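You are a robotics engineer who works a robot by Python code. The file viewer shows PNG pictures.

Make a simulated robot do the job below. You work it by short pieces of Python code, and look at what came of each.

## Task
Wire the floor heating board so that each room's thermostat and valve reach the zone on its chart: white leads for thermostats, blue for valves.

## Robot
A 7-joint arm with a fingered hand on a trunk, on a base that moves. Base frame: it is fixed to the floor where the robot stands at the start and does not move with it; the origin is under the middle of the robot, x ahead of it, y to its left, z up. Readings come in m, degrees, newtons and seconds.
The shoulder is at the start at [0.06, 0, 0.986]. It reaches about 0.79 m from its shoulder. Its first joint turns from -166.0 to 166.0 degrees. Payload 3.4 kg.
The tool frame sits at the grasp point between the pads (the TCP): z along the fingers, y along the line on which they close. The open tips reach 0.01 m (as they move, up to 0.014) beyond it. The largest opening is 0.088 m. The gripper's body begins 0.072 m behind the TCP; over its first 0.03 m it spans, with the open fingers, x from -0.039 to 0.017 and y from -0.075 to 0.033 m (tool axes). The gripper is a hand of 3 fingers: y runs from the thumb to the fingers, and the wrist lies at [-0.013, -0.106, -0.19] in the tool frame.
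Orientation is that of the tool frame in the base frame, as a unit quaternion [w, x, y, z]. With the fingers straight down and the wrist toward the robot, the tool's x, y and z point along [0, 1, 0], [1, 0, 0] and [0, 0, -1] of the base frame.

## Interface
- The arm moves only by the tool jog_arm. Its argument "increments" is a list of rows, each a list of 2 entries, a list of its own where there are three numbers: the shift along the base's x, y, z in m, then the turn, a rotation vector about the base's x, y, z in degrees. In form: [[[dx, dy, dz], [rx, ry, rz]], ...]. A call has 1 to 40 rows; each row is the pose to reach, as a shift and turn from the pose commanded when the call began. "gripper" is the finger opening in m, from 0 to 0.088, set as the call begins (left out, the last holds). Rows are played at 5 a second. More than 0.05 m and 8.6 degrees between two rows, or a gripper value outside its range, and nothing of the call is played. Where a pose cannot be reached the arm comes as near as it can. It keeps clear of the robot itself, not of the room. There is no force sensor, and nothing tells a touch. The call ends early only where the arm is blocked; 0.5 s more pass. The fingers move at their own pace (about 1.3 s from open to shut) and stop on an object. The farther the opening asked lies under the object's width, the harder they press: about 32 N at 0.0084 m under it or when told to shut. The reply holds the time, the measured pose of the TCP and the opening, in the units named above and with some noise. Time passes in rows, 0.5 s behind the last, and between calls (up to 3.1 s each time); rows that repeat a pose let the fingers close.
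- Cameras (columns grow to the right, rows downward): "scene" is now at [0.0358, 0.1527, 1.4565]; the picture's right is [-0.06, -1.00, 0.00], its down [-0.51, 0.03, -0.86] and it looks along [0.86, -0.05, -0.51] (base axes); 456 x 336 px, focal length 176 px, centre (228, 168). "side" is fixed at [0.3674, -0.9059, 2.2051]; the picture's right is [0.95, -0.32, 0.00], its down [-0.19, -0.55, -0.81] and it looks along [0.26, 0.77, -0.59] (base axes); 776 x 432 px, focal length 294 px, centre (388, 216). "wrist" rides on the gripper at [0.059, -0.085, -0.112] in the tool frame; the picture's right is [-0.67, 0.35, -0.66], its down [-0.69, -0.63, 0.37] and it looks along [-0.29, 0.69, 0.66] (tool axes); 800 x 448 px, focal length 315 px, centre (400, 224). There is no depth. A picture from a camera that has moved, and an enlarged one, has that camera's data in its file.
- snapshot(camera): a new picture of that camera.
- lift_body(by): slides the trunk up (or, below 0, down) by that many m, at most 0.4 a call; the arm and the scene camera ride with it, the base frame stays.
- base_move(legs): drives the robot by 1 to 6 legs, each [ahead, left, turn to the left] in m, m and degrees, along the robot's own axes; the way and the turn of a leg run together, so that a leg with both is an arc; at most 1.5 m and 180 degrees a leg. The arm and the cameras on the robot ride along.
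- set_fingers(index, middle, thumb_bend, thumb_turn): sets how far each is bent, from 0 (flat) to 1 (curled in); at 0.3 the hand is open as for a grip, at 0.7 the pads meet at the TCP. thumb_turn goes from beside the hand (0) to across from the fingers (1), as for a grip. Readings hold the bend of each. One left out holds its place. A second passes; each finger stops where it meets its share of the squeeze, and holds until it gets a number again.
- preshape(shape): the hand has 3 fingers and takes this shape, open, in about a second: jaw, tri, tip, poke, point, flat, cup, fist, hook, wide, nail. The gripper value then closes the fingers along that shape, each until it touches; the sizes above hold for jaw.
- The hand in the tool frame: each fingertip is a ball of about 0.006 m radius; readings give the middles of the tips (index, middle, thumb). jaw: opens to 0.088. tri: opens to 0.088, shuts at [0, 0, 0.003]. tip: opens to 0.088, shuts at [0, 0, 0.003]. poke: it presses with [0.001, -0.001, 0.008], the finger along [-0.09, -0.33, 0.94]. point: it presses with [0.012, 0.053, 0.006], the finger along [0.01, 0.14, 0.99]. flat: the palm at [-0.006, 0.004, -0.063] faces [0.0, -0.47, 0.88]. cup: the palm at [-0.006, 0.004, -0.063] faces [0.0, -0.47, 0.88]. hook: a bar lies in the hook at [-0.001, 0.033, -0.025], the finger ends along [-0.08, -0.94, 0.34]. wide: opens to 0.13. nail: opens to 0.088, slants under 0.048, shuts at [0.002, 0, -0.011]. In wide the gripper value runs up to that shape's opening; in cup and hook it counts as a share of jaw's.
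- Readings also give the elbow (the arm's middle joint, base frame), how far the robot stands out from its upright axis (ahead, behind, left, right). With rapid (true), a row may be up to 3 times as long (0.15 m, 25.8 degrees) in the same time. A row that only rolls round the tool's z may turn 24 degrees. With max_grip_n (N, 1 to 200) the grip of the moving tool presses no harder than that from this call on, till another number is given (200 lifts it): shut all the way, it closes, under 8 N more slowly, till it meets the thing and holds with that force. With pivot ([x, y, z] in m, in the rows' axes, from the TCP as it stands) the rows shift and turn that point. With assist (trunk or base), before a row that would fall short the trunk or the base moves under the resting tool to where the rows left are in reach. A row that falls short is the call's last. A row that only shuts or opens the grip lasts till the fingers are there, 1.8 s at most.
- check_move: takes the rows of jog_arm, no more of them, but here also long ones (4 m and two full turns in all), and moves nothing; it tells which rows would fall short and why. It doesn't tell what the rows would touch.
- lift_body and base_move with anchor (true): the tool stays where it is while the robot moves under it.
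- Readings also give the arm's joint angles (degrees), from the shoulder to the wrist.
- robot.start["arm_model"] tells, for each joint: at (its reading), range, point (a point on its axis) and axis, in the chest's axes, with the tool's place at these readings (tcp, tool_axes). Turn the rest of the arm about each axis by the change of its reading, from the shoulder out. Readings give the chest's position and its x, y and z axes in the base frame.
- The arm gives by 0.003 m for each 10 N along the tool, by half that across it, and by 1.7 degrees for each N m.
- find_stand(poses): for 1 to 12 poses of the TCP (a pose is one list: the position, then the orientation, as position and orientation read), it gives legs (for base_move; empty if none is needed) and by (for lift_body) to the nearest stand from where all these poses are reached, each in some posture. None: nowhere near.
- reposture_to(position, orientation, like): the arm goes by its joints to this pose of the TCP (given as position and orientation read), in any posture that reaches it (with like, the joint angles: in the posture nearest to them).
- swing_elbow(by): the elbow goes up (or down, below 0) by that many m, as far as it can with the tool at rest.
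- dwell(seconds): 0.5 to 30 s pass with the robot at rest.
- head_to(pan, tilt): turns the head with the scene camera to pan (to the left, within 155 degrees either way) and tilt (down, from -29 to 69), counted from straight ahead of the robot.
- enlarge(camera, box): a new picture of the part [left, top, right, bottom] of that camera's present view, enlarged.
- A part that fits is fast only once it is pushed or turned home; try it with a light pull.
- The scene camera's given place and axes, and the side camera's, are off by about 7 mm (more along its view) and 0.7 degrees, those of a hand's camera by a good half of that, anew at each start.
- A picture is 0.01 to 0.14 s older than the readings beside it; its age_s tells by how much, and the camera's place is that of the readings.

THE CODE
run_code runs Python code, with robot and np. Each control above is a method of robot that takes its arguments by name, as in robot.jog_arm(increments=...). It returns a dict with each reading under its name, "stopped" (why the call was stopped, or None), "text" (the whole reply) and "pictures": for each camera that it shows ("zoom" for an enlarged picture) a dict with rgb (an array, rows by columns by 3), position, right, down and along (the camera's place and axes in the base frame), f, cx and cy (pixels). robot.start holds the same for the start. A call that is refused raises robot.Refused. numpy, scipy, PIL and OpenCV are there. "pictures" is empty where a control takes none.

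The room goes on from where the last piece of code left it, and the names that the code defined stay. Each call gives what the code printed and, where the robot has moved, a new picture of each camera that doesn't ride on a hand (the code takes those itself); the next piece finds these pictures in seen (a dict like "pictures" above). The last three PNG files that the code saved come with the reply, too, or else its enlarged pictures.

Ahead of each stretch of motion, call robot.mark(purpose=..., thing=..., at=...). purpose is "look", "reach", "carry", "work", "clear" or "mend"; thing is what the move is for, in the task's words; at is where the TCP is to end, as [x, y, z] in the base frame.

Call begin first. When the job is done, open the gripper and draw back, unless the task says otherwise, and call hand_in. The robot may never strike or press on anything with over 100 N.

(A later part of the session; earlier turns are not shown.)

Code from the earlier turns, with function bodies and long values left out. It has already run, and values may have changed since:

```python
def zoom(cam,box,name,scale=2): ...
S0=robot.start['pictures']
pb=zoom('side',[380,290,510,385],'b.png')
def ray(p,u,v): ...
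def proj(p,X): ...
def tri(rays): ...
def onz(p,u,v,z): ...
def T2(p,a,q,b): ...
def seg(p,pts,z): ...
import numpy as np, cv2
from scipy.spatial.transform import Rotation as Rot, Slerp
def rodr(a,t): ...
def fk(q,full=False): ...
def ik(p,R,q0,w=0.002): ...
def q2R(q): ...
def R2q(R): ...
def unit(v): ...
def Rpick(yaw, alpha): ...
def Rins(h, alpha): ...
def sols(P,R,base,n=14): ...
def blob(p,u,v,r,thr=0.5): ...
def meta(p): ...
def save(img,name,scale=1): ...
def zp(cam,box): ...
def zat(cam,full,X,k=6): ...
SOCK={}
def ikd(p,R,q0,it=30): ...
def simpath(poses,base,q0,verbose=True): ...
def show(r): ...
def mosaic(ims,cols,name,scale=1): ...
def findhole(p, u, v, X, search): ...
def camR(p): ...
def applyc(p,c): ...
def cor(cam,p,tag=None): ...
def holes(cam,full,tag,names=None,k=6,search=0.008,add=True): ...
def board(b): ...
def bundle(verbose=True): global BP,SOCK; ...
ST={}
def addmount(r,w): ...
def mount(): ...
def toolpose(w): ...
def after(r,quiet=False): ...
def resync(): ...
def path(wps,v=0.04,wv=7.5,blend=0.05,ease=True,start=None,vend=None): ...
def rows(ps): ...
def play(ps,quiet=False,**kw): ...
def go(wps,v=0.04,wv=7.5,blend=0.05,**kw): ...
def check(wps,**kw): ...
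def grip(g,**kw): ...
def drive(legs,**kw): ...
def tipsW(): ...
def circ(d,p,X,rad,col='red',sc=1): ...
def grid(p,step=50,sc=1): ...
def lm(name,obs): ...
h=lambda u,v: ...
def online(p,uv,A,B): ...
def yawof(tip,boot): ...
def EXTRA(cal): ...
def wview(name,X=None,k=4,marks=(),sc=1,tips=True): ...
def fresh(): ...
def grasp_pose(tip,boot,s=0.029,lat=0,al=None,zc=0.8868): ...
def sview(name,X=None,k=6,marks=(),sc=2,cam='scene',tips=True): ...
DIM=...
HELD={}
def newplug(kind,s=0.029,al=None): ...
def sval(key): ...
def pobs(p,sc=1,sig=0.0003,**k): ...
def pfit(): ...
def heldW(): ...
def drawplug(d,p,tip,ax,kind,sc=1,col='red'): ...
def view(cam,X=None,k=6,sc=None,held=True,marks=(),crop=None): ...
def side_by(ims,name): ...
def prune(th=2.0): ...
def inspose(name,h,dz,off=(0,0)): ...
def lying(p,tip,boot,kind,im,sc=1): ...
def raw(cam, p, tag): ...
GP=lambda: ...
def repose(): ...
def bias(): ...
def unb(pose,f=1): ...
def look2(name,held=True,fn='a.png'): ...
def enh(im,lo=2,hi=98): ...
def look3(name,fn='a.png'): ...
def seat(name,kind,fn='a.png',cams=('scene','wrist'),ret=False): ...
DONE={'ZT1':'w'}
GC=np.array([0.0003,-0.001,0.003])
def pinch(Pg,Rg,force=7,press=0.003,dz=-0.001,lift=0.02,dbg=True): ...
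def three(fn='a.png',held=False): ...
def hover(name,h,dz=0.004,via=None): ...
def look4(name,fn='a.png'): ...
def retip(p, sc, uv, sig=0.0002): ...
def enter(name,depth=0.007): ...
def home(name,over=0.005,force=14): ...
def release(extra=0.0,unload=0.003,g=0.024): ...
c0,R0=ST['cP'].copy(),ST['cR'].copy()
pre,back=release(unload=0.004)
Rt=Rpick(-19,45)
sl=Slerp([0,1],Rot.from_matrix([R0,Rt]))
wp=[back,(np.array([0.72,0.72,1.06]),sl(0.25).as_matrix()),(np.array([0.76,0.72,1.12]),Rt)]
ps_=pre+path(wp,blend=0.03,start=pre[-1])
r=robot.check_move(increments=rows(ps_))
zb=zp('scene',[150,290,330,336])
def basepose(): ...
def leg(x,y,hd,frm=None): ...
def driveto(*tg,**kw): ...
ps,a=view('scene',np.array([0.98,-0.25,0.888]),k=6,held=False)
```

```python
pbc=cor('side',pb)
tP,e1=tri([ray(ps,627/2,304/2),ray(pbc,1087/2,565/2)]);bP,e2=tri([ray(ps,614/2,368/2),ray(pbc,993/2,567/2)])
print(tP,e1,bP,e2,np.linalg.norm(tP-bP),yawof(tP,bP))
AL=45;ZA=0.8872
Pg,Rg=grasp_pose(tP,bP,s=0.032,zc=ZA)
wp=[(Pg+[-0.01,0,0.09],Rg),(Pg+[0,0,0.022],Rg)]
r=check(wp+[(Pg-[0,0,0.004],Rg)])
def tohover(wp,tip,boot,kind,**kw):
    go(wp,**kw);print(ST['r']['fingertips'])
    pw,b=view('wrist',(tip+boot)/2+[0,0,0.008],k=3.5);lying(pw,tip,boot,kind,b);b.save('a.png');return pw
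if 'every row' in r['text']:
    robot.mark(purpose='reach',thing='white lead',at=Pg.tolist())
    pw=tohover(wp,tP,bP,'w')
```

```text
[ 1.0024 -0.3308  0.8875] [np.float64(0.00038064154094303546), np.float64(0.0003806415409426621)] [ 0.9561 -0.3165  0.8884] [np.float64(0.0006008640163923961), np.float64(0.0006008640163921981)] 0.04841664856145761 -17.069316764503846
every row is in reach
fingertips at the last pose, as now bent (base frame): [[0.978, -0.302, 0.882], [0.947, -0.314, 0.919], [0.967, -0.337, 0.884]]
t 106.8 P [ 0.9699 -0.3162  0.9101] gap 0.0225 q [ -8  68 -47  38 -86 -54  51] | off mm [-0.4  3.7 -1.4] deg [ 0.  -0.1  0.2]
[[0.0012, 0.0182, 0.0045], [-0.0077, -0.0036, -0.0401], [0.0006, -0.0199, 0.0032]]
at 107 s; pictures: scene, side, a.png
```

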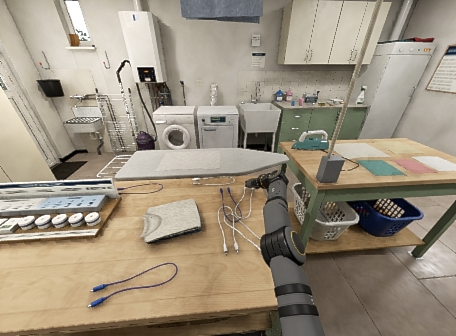

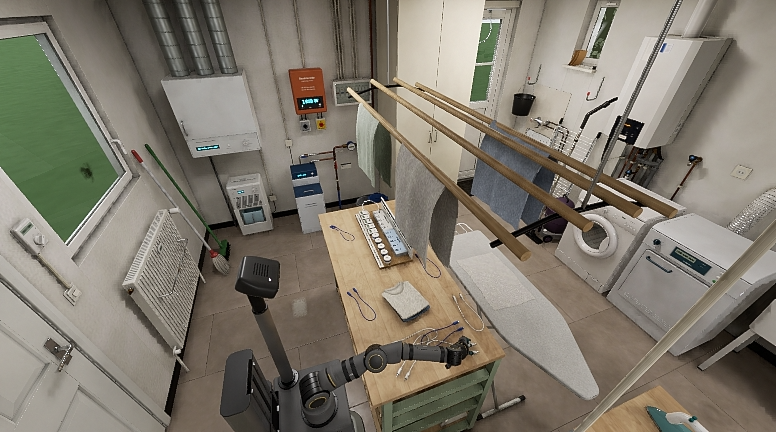

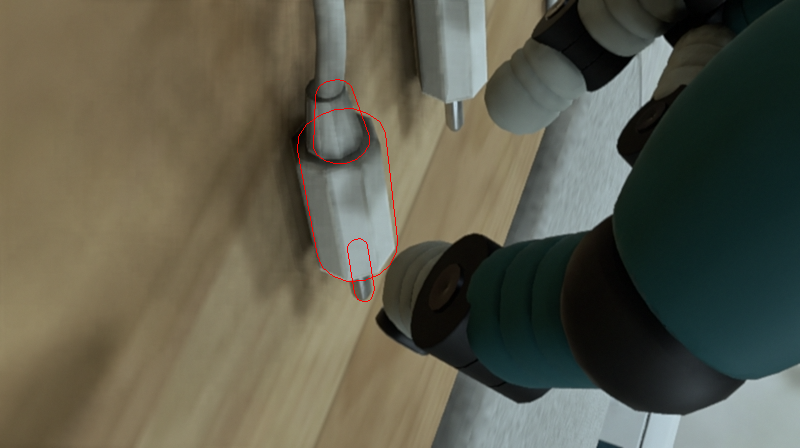

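```python
def grasp_pose(tip,boot,s=0.032,lat=0,al=None,zc=None,roll=2):
    al=al or AL;d=unit((tip-boot)*[1,1,0]);R=Rpick(yawof(tip,boot),al)
    G=tip-d*s+R[:,1]*lat;G[2]=ZA if zc is None else zc;R=rodr(d,np.radians(roll))@R
    return G-R@GC,R
def pinch(Pg,Rg,force=7,press=0.003,dz=-0.0008,f=0.7,n=9):
    b=(ST['P']-ST['cP'])*f;b[2]=0
    go([(Pg-b+[0,0,dz],Rg)],v=0.01);print(np.round(tipsW()[0],4),np.round(tipsW()[2],4),'err',np.round((ST['P']-Pg)*1e3,1))
    _,a=view('wrist',GP(),k=6,crop=(400,448),held=False)
    c0=ST['cP'].copy();fs=[0,0]+list(np.clip(np.linspace(0.1,1.15,n-2),0,1))
    play([(c0-[0,0,press*f],Rg) for f in fs],gripper=0.0,max_grip_n=force)
    print(ST['r']['fingertips'],np.round(tipsW()[0],4),np.round(tipsW()[2],4))
    _,b=view('wrist',GP(),k=6,crop=(400,448),held=False);return [a,b]
Pg,Rg=grasp_pose(tP,bP)
side_by(pinch(Pg,Rg,force=10,n=7),'a.png')
```

```text
t 108.0 P [ 0.9708 -0.3185  0.8898] gap 0.0225 q [ -7  70 -45  39 -83 -54  48] | off mm [0.2 4.  1. ] deg [-0.3  0.3  0.1]
[ 0.9783 -0.3017  0.8863] [ 0.9667 -0.338   0.8865] err [0.5 1.4 0.2]
t 110.7 P [ 0.9696 -0.3198  0.8881] gap 0.0062 q [ -6  70 -45  39 -83 -53  48] | off mm [-1.   2.7  2.4] deg [-0.1  0.2  0.3]
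[[0.0009, 0.0084, 0.0033], [-0.0069, -0.0024, -0.0487], [-0.0009, -0.0119, 0.0018]] [ 0.9737 -0.3122  0.8854] [ 0.968  -0.3318  0.8871]
at 111 s; pictures: scene, side, a.png
```

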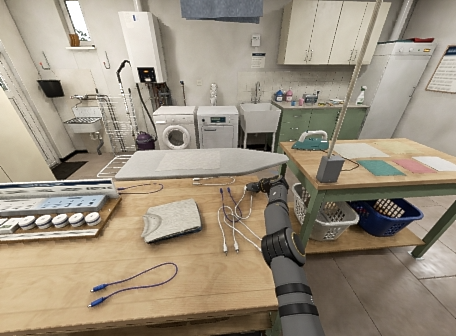

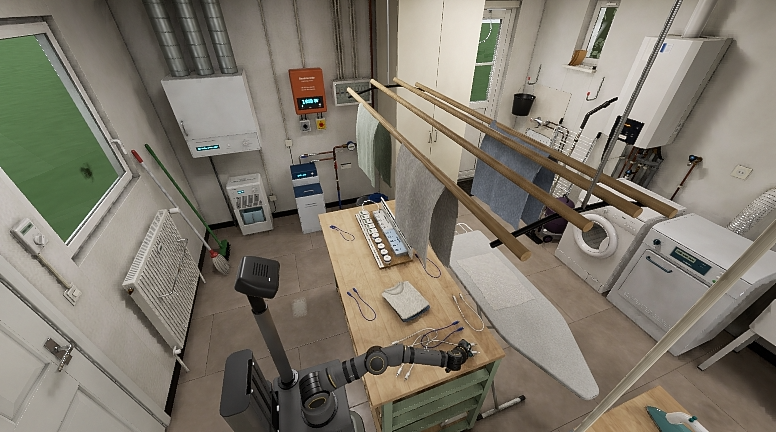

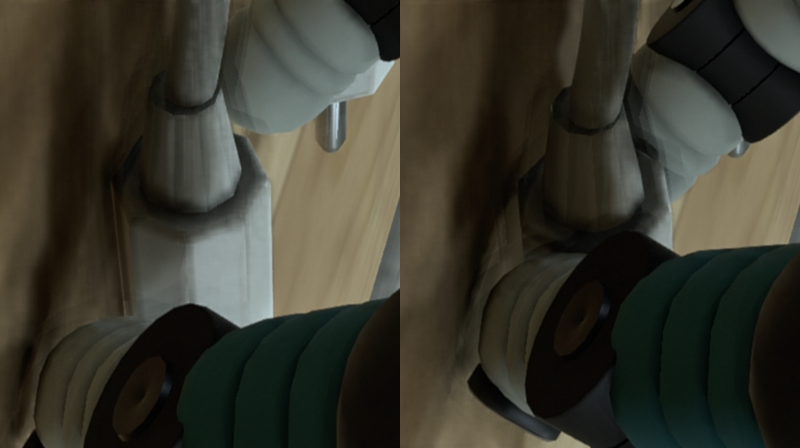

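```python
c0,R0=ST['cP'].copy(),ST['cR'].copy()
Rc=Rpick(-90,75)
sl=Slerp([0,1],Rot.from_matrix([R0,Rc]))
wp=[(c0+[-0.005,0,0.04],R0),(np.array([0.83,-0.30,1.13]),sl(0.4).as_matrix()),(np.array([0.62,-0.33,1.365]),Rc)]
r=check(wp)
if 'every row' in r['text']:
    robot.mark(purpose='carry',thing='white lead',at=(SOCK['ZT2']+[0,0,0.018]).tolist())
    go(wp,blend=0.035);print(ST['r']['fingertips'])
    pw,b=view('wrist',GP(),k=5,crop=(450,448),held=False);ps,a=view('scene',GP(),crop=(150,150),sc=3,held=False);side_by([a,b],'a.png')
```

```text
every row is in reach
fingertips at the last pose, as now bent (base frame): [[0.628, -0.332, 1.363], [0.618, -0.283, 1.385], [0.608, -0.331, 1.366]]
t 115.2 P [ 0.6197 -0.3267  1.3653] gap 0.0060 q [ -72   54 -140   61 -146  -73  118] | off mm [-0.3  3.3  0.3] deg [-0.  -0.  -0.1]
[[0.0009, 0.0084, 0.0033], [-0.0071, -0.0036, -0.0471], [0.0007, -0.0114, 0.0033]]
at 115 s; pictures: scene, side, a.png
```

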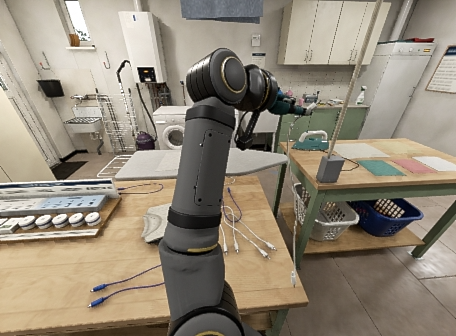

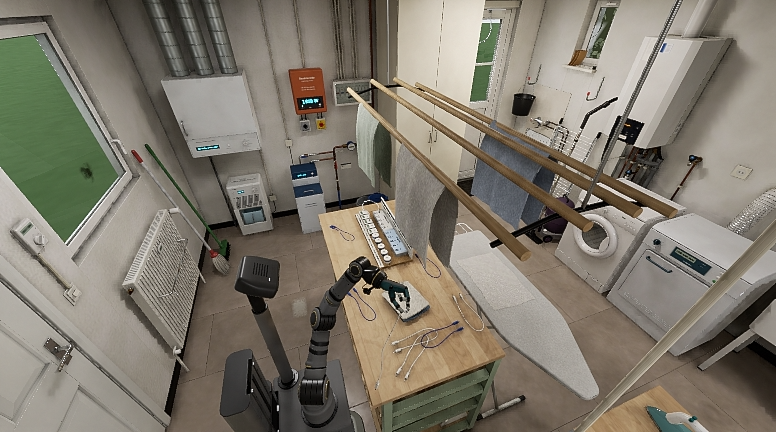

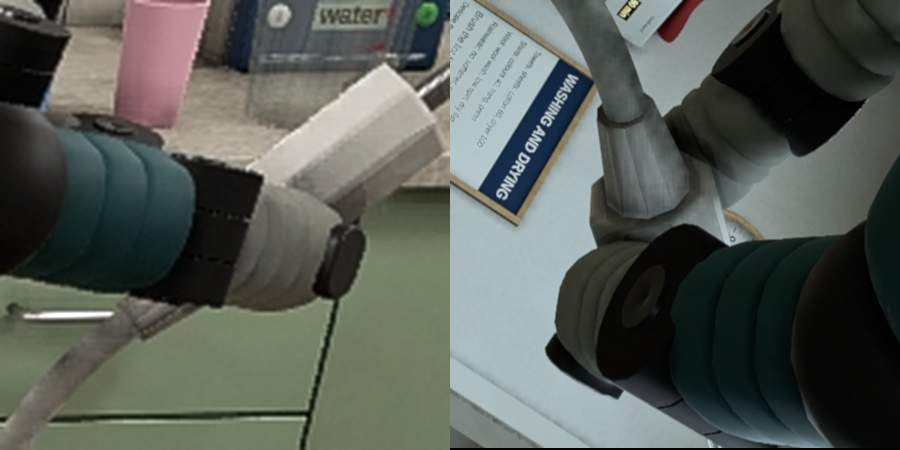

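```python
fresh();X=np.array([0.6,-0.3,0.95])
ps,a=view('scene',X,k=3,sc=1.3,held=False);pd,c=view('side',X+[0,0,0.05],k=4,sc=1,held=False);side_by([a,c],'a.png')
```

```text
at 118 s; pictures: a.png
```

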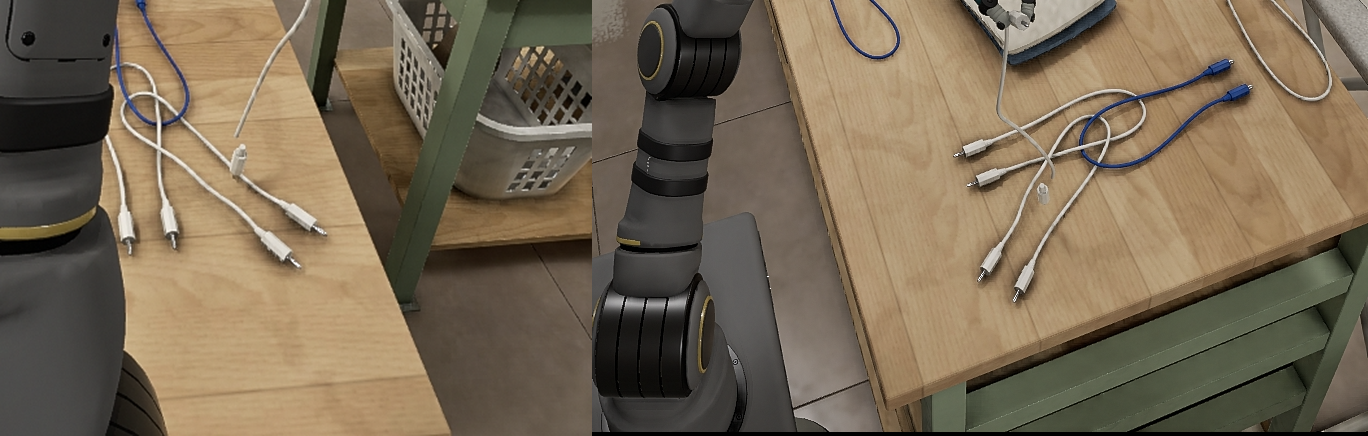

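```python
print(tri([ray(ps,235/1.3,182/1.3),ray(pd,1044-592,207)]))
driveto((0.208,0.80,-0.8));print(ST['r']['fingertips'])
pw,b=view('wrist',GP(),k=5,crop=(450,448),held=False);ps,a=view('scene',GP(),crop=(150,150),sc=3,held=False);side_by([a,b],'a.png')
```

```text
(array([ 0.6885, -0.265 ,  0.8955]), [np.float64(0.006625769359254718), np.float64(0.006625769359254708)])
t 127.2 P [0.6145 0.7628 1.3639] gap 0.0077 q [ -72   54 -140   61 -146  -73  117]
base [ 0.2013  0.7866 -0.2273]
[[0.0007, 0.0083, 0.0038], [-0.0069, -0.0039, -0.0474], [-0.0006, -0.0127, 0.0016]]
at 127 s; pictures: scene, side, a.png
```

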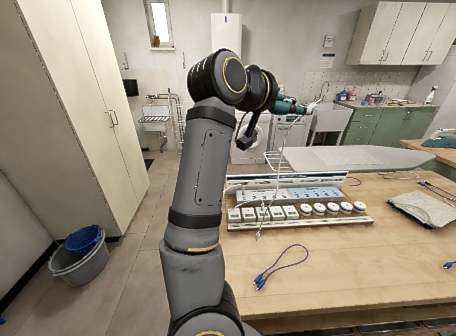

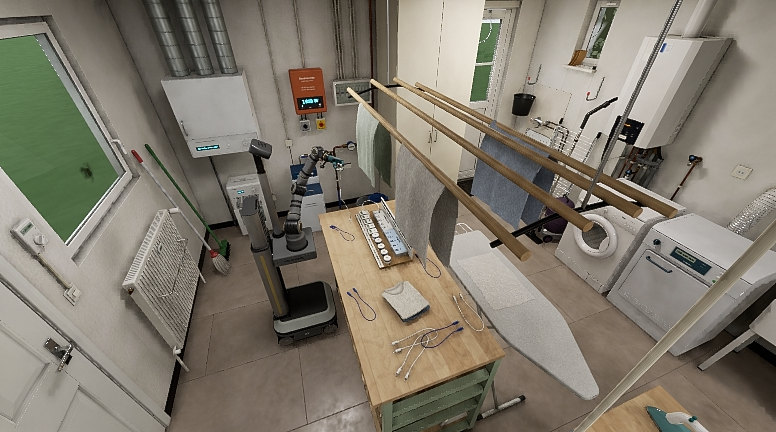

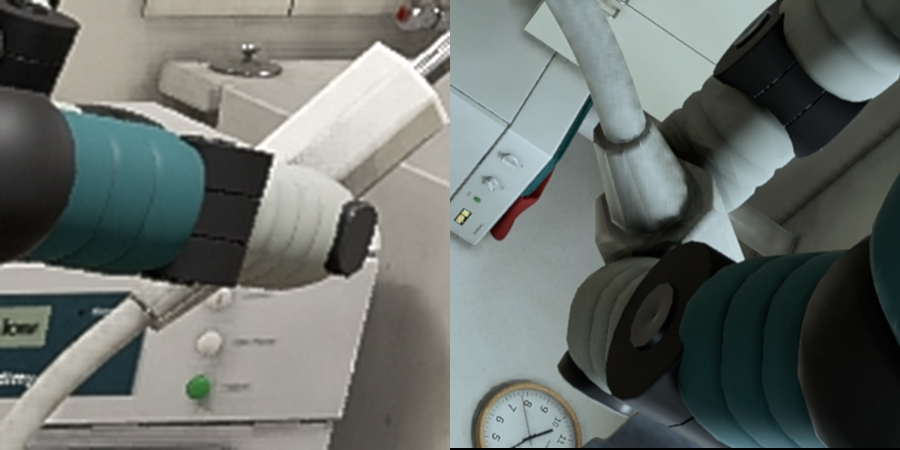

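```python
newplug('w',s=0.031,al=41);AL=41
c0,R0=ST['cP'].copy(),ST['cR'].copy()
P1,R1=inspose('ZT2',58,0.03)
sl=Slerp([0,1],Rot.from_matrix([R0,R1]))
wp=[(np.array([0.575,0.83,1.355]),R0),(np.array([0.615,0.83,1.285]),sl(0.1).as_matrix()),(np.array([0.74,0.82,1.13]),sl(0.6).as_matrix()),(P1+[-0.015,0,0.04],sl(0.97).as_matrix()),(P1,R1)]
r=check(wp,v=0.032)
if 'every row' in r['text']:
    go(wp,v=0.032,blend=0.025);print(ST['r']['fingertips'])
    ps,pd,pw=three()
```

```text
every row is in reach
fingertips at the last pose, as now bent (base frame): [[0.886, 0.786, 0.994], [0.854, 0.756, 1.021], [0.867, 0.796, 0.993]]
t 136.0 P [0.8766 0.788  0.9943] gap 0.0059 q [-39  56 -79  85 -69 -56 167] | off mm [-2.8  1.3  0.6] deg [ 0.1 -0.2  0. ]
[[0.0008, 0.0082, 0.0039], [-0.0075, -0.0034, -0.0479], [0.0, -0.0131, 0.003]]
at 136 s; pictures: scene, side, a.png
```

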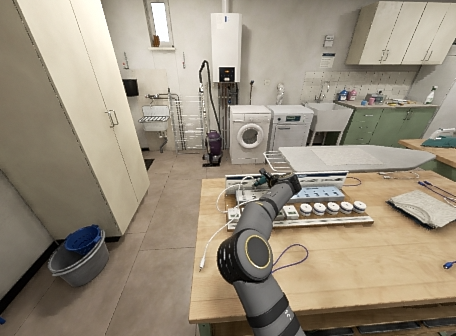

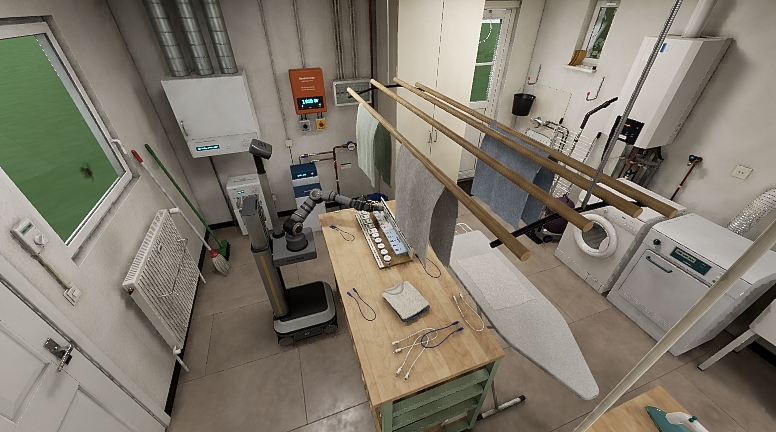

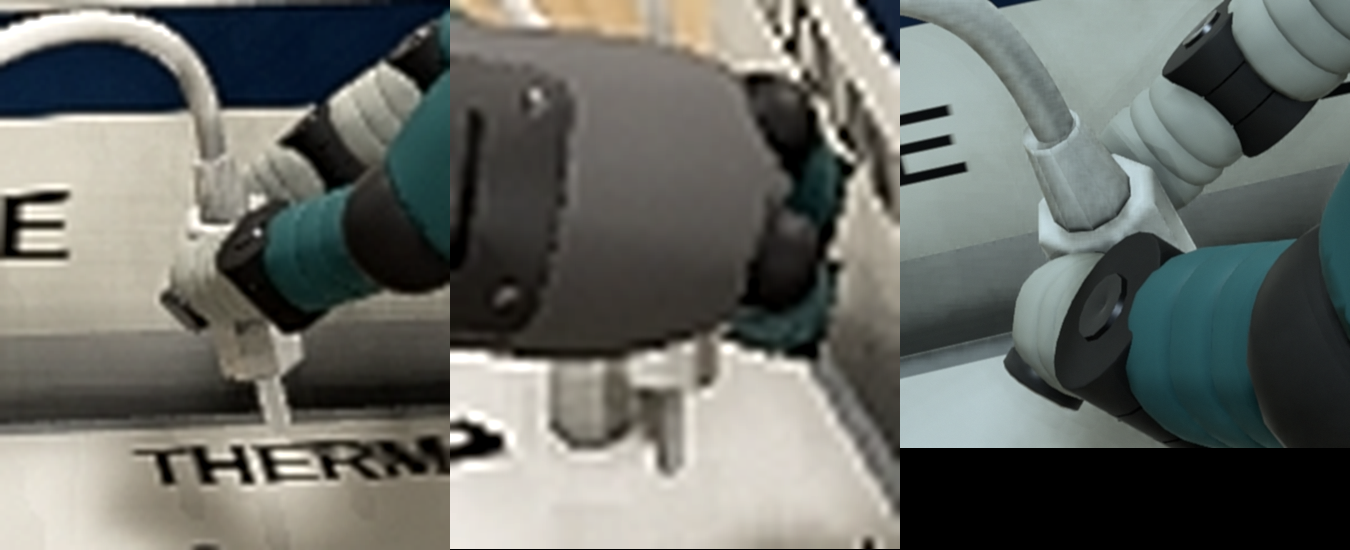

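```python
pobs(ps,5,sig=0.0005,tip=(281,432),front=(260,360));pobs(ps,5,boot=(211,161));pobs(pd,9,sig=0.0004,tip=(219,474));pobs(pd,9,sig=0.0007,front=(218,372));pobs(pw,1,boot=(152,130),rear=(194,205));pfit();print(heldW())
three('b.png',True)
P1,R1=inspose('ZT2',62,0.004);r=check([(P1,R1),(P1-[0,0,0.022],R1)])
if 'every row' in r['text']:
    hover('ZT2',62,dz=0.005);ps,pd,pw=look4('ZT2')
```

```text
tip(tool) mm [-31.4  -0.6  17.2] sd [0.3 0.3 0.4] side 3.0 pitch 17.9 deg s 34.7 res [-0.6  0.2 -0.4 -1.3 -2.6 -2.3 -0.4  0.1  0.1  0.7  1.6  1.9  1.8  0.2  0.1  0.1  1.2  0.7  1.6]
(array([0.8721, 0.7819, 0.9593]), array([-0.112 , -0.2776, -0.9542]))
every row is in reach
fingertips at the last pose, as now bent (base frame): [[0.887, 0.787, 0.949], [0.854, 0.747, 0.963], [0.868, 0.796, 0.95]]
t 137.8 P [0.8803 0.7865 0.9715] gap 0.0059 q [-30  57 -67  87 -51 -64 158] | off mm [-1.   1.6  1.2] deg [-0.2  0.1 -0.1]
[[0.0008, 0.0082, 0.0039], [-0.0075, -0.0034, -0.0479], [0.0, -0.0131, 0.003]]
tip-hole mm [0.9 0.7 5. ] axis [-0.0019 -0.0029 -1.    ]
at 138 s; pictures: scene, side, b.png, a.png
```

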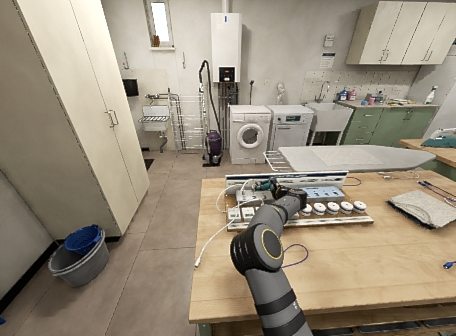

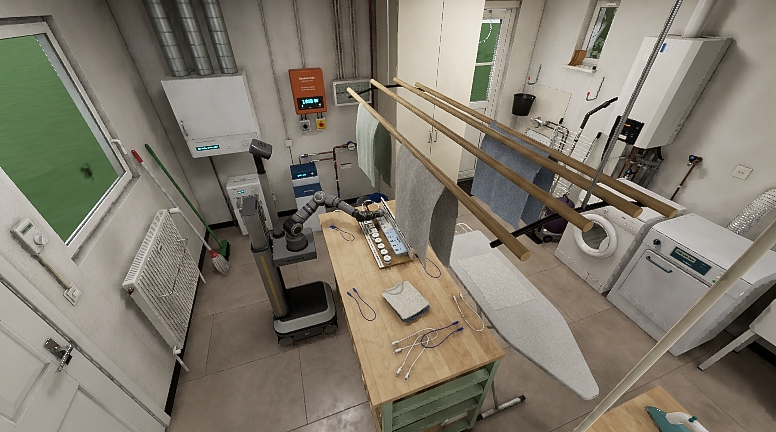

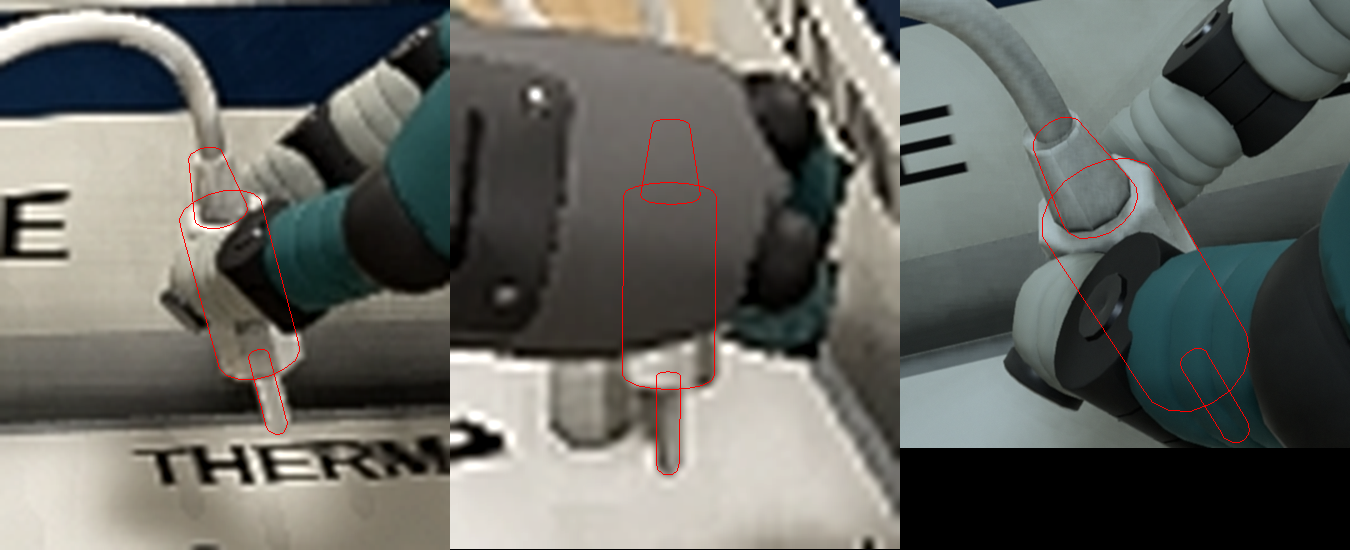

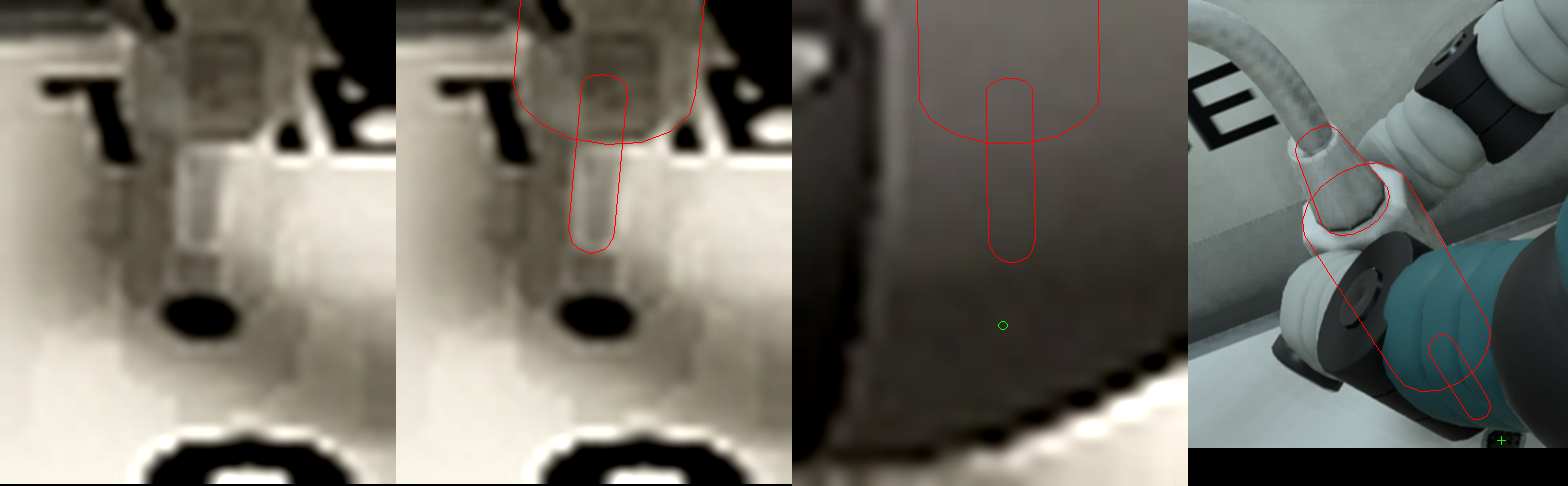

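```python
retip(ps,11,(198,252));enter('ZT2',depth=0.006);ps,pd,pw=look4('ZT2')
```

```text
retip [-0.2 -0.3 -0.2]
shift [-0.7 -0.4 -4.8]
t 139.7 P [0.8777 0.7848 0.9616] gap 0.0069 q [-29  57 -66  88 -50 -64 156] | off mm [-2.8  0.4  3.1] deg [-0.1  0.1 -0.1]
[[0.0008, 0.0082, 0.0039], [-0.0075, -0.0034, -0.0479], [-0.001, -0.0123, 0.0017]] [-1.9 -1.2 -5.1]
tip-hole mm [-1.9 -1.2 -5.1] axis [-0.0022 -0.0021 -1.    ]
at 140 s; pictures: scene, side, a.png
```

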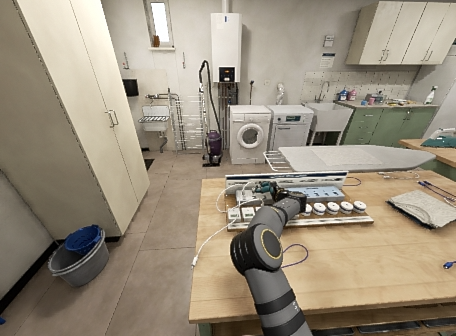

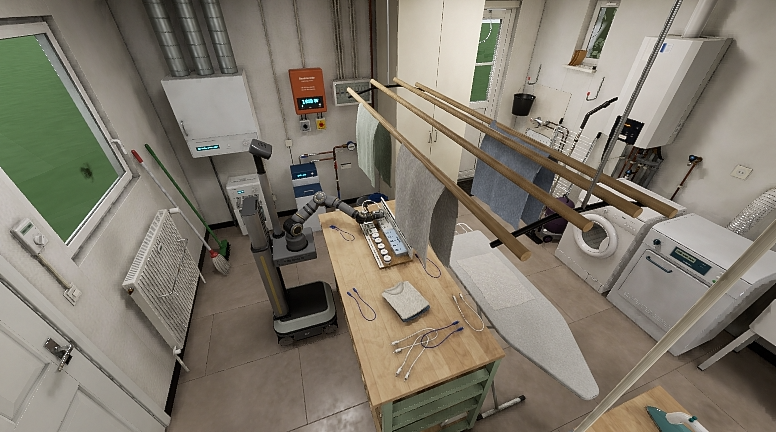

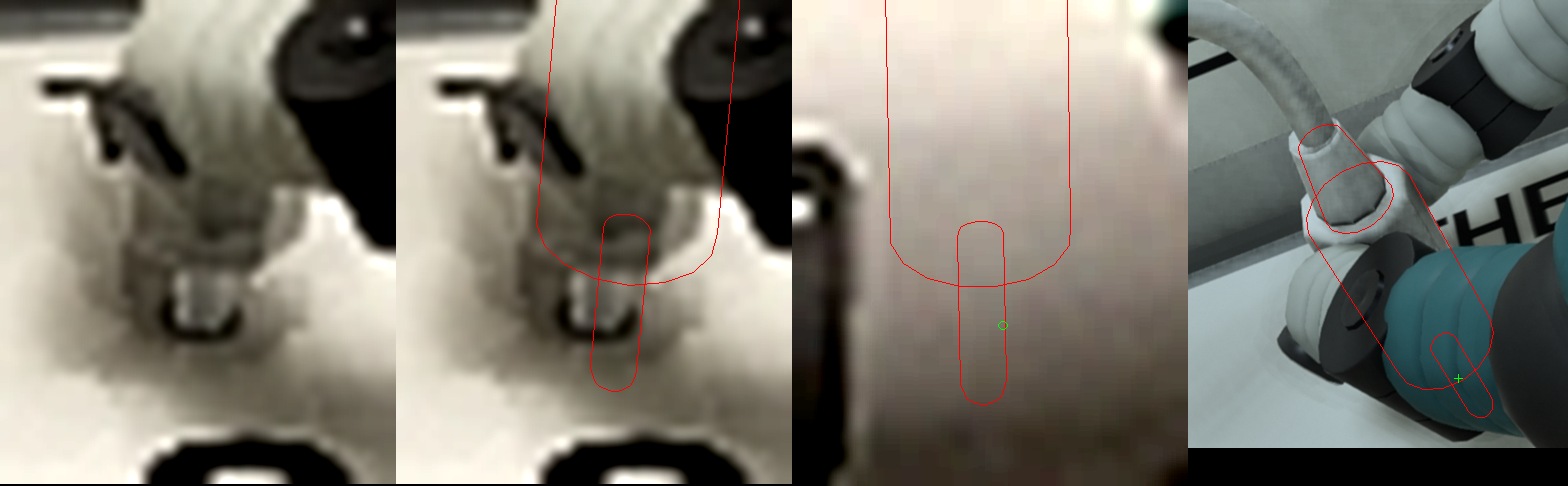

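```python
def home(name,over=0.006,force=14,cen=0.7):
    t,d=heldW();e=t-SOCK[name];need=e[2]+DIM[HELD['kind']]['pin']+over;c0,R0=ST['cP'].copy(),ST['cR'].copy()
    n=int(np.ceil(need/0.0025))
    play([(c0-np.array([e[0]*cen,e[1]*cen,need])*(i+1)/n,R0) for i in range(n)],max_grip_n=force);print(ST['r']['fingertips'],np.round((heldW()[0]-SOCK[name])*1e3,1))
home('ZT2');seat('ZT2','w',cams=('scene','wrist'))
X=onz(cor('scene',ST['sc']),196,262,0.888);print(X)
ps,a=view('scene',X,crop=(170,150),sc=4,held=False);pd,c=view('side',X,crop=(120,100),sc=6,held=False);side_by([a,c],'b.png')
```

```text
t 141.4 P [0.8798 0.7866 0.9497] gap 0.0071 q [-29  59 -65  88 -48 -65 155] | off mm [-2.1  1.3  6.1] deg [ 0.1 -0.2 -0.1]
[[0.0011, 0.0063, 0.0034], [-0.0071, -0.0014, -0.0495], [0.0017, -0.0124, 0.0015]] [  0.4   0.7 -17. ]
[0.5922 1.0263 0.888 ]
at 142 s; pictures: scene, side, a.png, b.png
```

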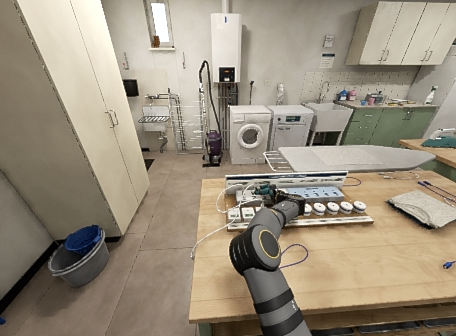

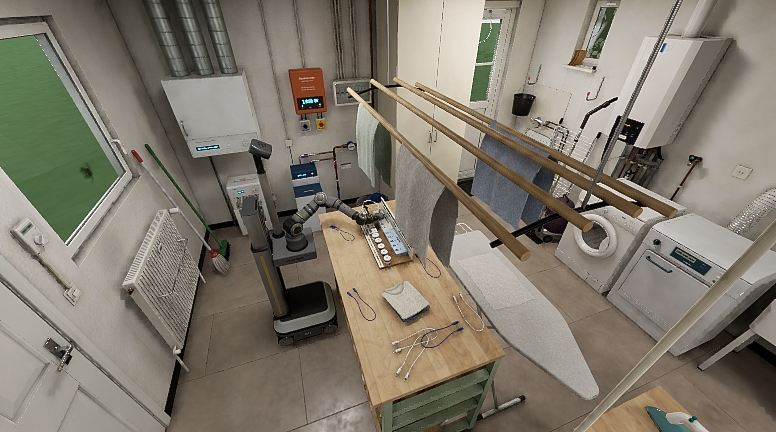

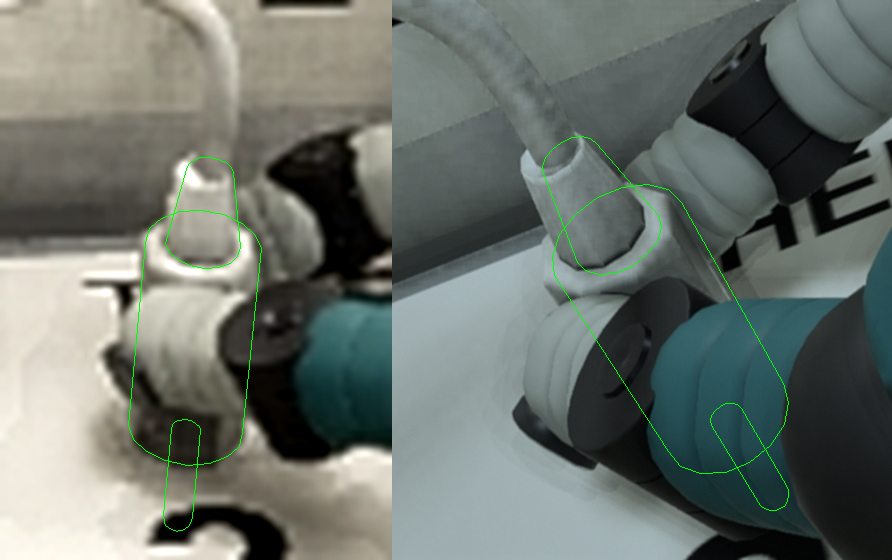

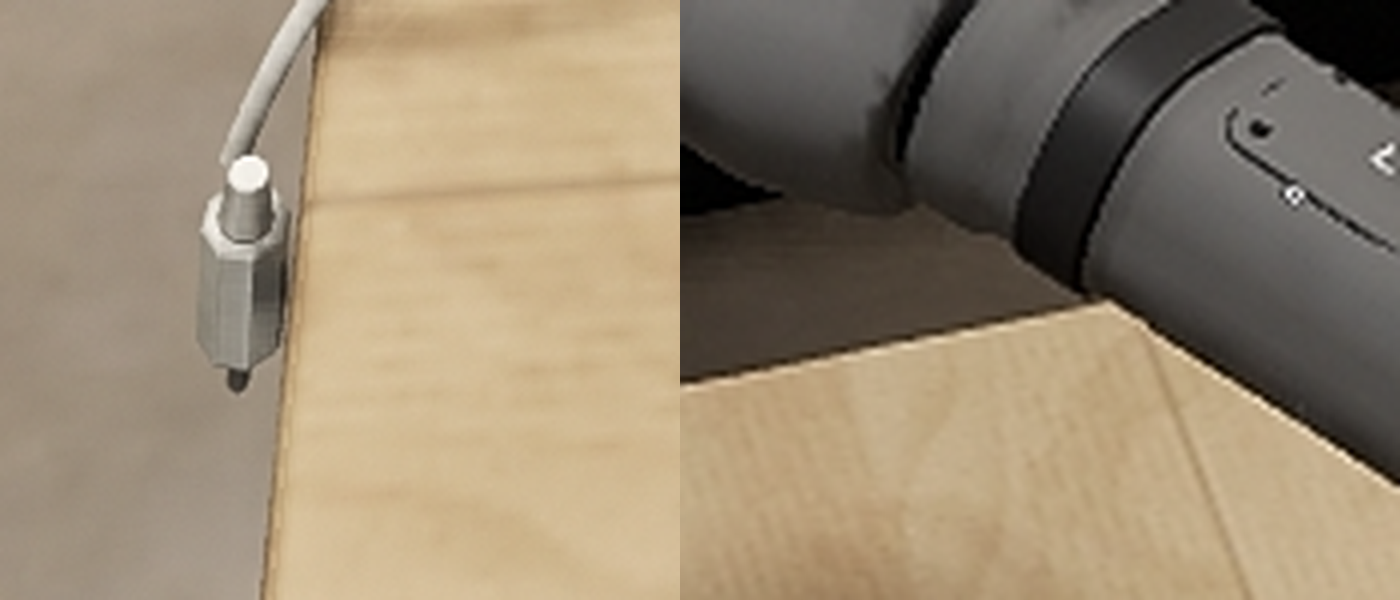

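```python
DONE['ZT2']='w';fresh()
ps,a=view('scene',np.array([0.72,0.98,0.88]),k=3,held=False);a.save('a.png')
```

```text
at 145 s; pictures: a.png
```

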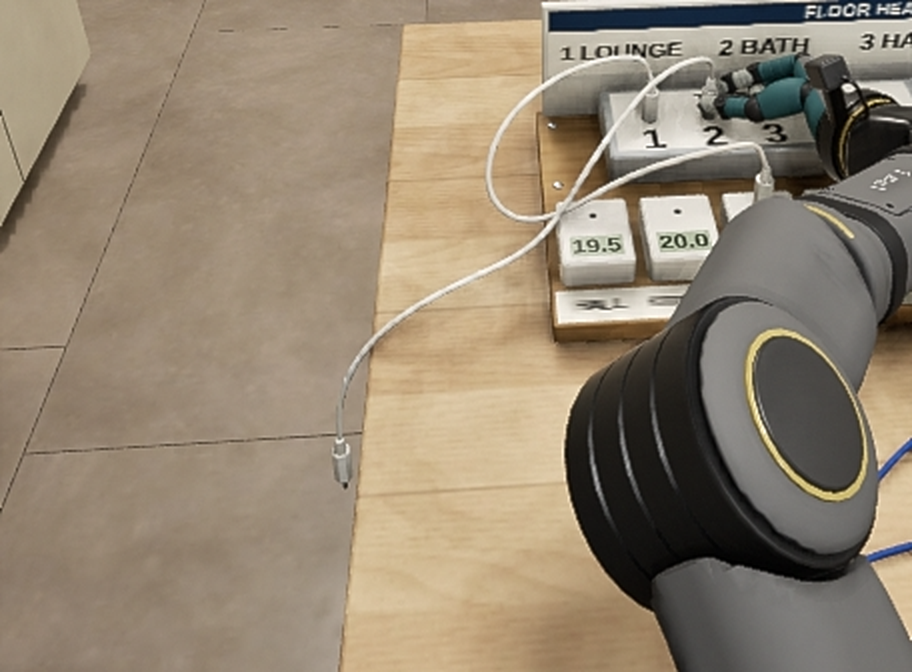

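```python
Xh=onz(ps,343/2,462/2,0.84);ph1,a=view('scene',Xh,crop=(100,110),sc=5,held=False)
HELD.clear()
pre,back=release(unload=0.005)
Rt=Rins(-20,50);sl=Slerp([0,1],Rot.from_matrix([back[1],Rt]))
wp=[(back[0]+[0,0,0.008],back[1]),(np.array([0.83,0.74,1.06]),sl(0.2).as_matrix()),(np.array([0.785,0.75,1.15]),Rt)]
ps_=pre+path(wp,blend=0.025,start=pre[-1])
r=robot.check_move(increments=rows(ps_));print(r['text'],len(ps_))
if 'every row' in r['text']:
    robot.mark(purpose='clear',thing='white lead',at=wp[-1][0].tolist())
    play(ps_,gripper=0.026)
    side_by([a]+seat('ZT2','w',cams=('scene','side'),ret=True),'a.png');save(ST['w']['rgb'],'b.png',1.5)
```

```text
would fall short: row 7, 8, 9, 10, 11, 12, 13, 14, 15, 16 (row 7: joint 7 at its end (1 is at the shoulder); short by 0.011 m and 6.0 degrees; another posture of the arm reaches the last pose; with assist the robot looks for a place from which the rows are in reach)
fingertips at the last pose, as now bent (base frame): [[0.784, 0.744, 1.15], [0.75, 0.766, 1.185], [0.79, 0.762, 1.151]] 16
at 146 s; pictures: scene, side, 422_zoom.png
```

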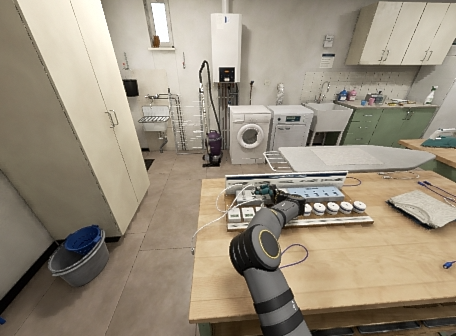

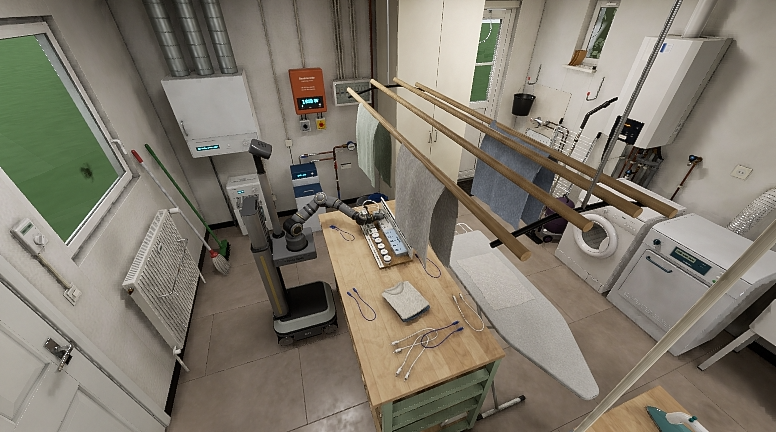

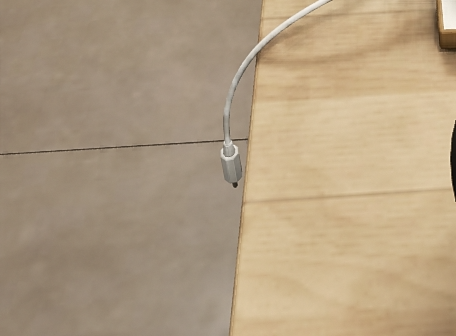

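```python
for a_,z_ in ((15,1.05),(5,1.06),(-5,1.08)):
    wp=[(back[0]+[0,0,0.012],back[1]),(np.array([0.83,0.76,z_]),Rins(35,a_)),(np.array([0.80,0.76,z_+.02]),Rins(0,a_)),(np.array([0.785,0.75,1.15]),Rt)]
    ps_=pre+path(wp,blend=0.025,start=pre[-1])
    r=robot.check_move(increments=rows(ps_));print(a_,r['text'].split('\n')[0],len(ps_))
    simpath([('',p,R) for p,R in wp],(0.2013,0.7866,0.986),ST['r']['joint angles'])
```

```text
15 every row is in reach 19
             [-24  51 -64  88 -57 -67 155] err 0.000 elbow [0.47 0.85 1.14]
             [-55  27 -72 114 -32 -31 133] err 0.000 elbow [0.36 0.87 1.21]
             [-81  60 -96 112  16   9 126] err 0.000 elbow [0.33 1.   1.12]
             [-50  49 -88  54  10  81 109] err 0.000 elbow [0.41 0.92 1.16]
5 every row is in reach 20
             [-24  51 -64  88 -57 -67 155] err 0.000 elbow [0.47 0.85 1.14]
             [-51  28 -68 116 -19 -41 127] err 0.000 elbow [0.37 0.87 1.21]
             [-80  71 -98 114  47   4 110] err 0.000 elbow [0.34 1.02 1.08]
             [ -50   56 -101   54   25   83  103] err 0.000 elbow [0.43 0.93 1.14]
-5 every row is in reach 22
             [-24  51 -64  88 -57 -67 155] err 0.000 elbow [0.47 0.85 1.14]
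             [-46  27 -61 116 -10 -48 124] err 0.000 elbow [0.38 0.86 1.21]
             [-79  44 -82 115  76 -30  68] err 0.000 elbow [0.33 0.96 1.17]
             [-37  31 -41  54 150 -84 -54] err 0.000 elbow [0.4  0.86 1.2 ]
at 146 s; pictures: scene, side
```

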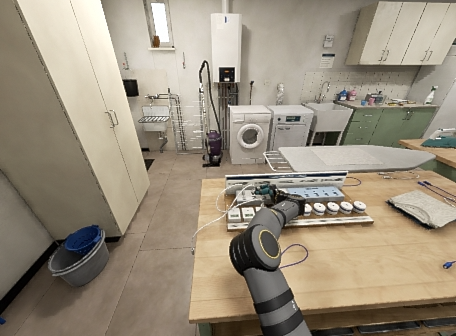

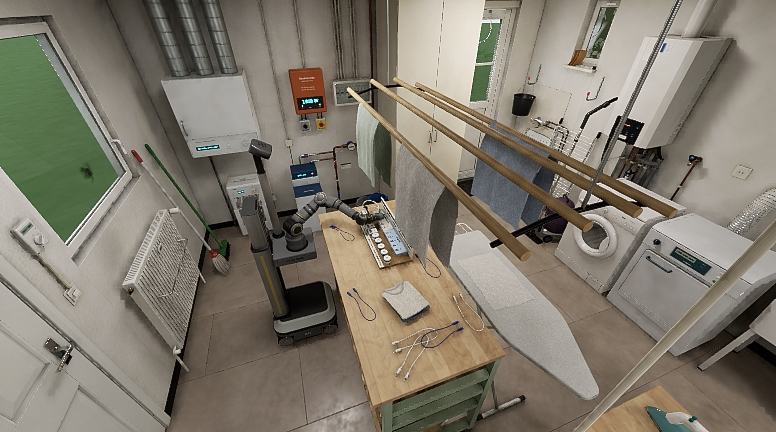

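```python
a_,z_=15,1.06
wp=[(back[0]+[0,0,0.012],back[1]),(np.array([0.83,0.76,z_]),Rins(35,a_)),(np.array([0.80,0.76,z_+.02]),Rins(0,a_)),(np.array([0.785,0.75,1.15]),Rt)]
ps_=pre+path(wp,blend=0.025,start=pre[-1])
r=robot.check_move(increments=rows(ps_))
if 'every row' in r['text']:
    robot.mark(purpose='clear',thing='white lead',at=wp[-1][0].tolist())
    play(ps_,gripper=0.026)
    side_by([a]+seat('ZT2','w',cams=('scene','side'),ret=True),'a.png');save(ST['w']['rgb'],'b.png',1.5)
```

```text
t 150.6 P [0.7825 0.752  1.1519] gap 0.0245 q [-48  40 -70  53  -8  82 116] | off mm [-2.5  2.   1.9] deg [-0.   0.   0.3]
at 151 s; pictures: scene, side, a.png, b.png
```

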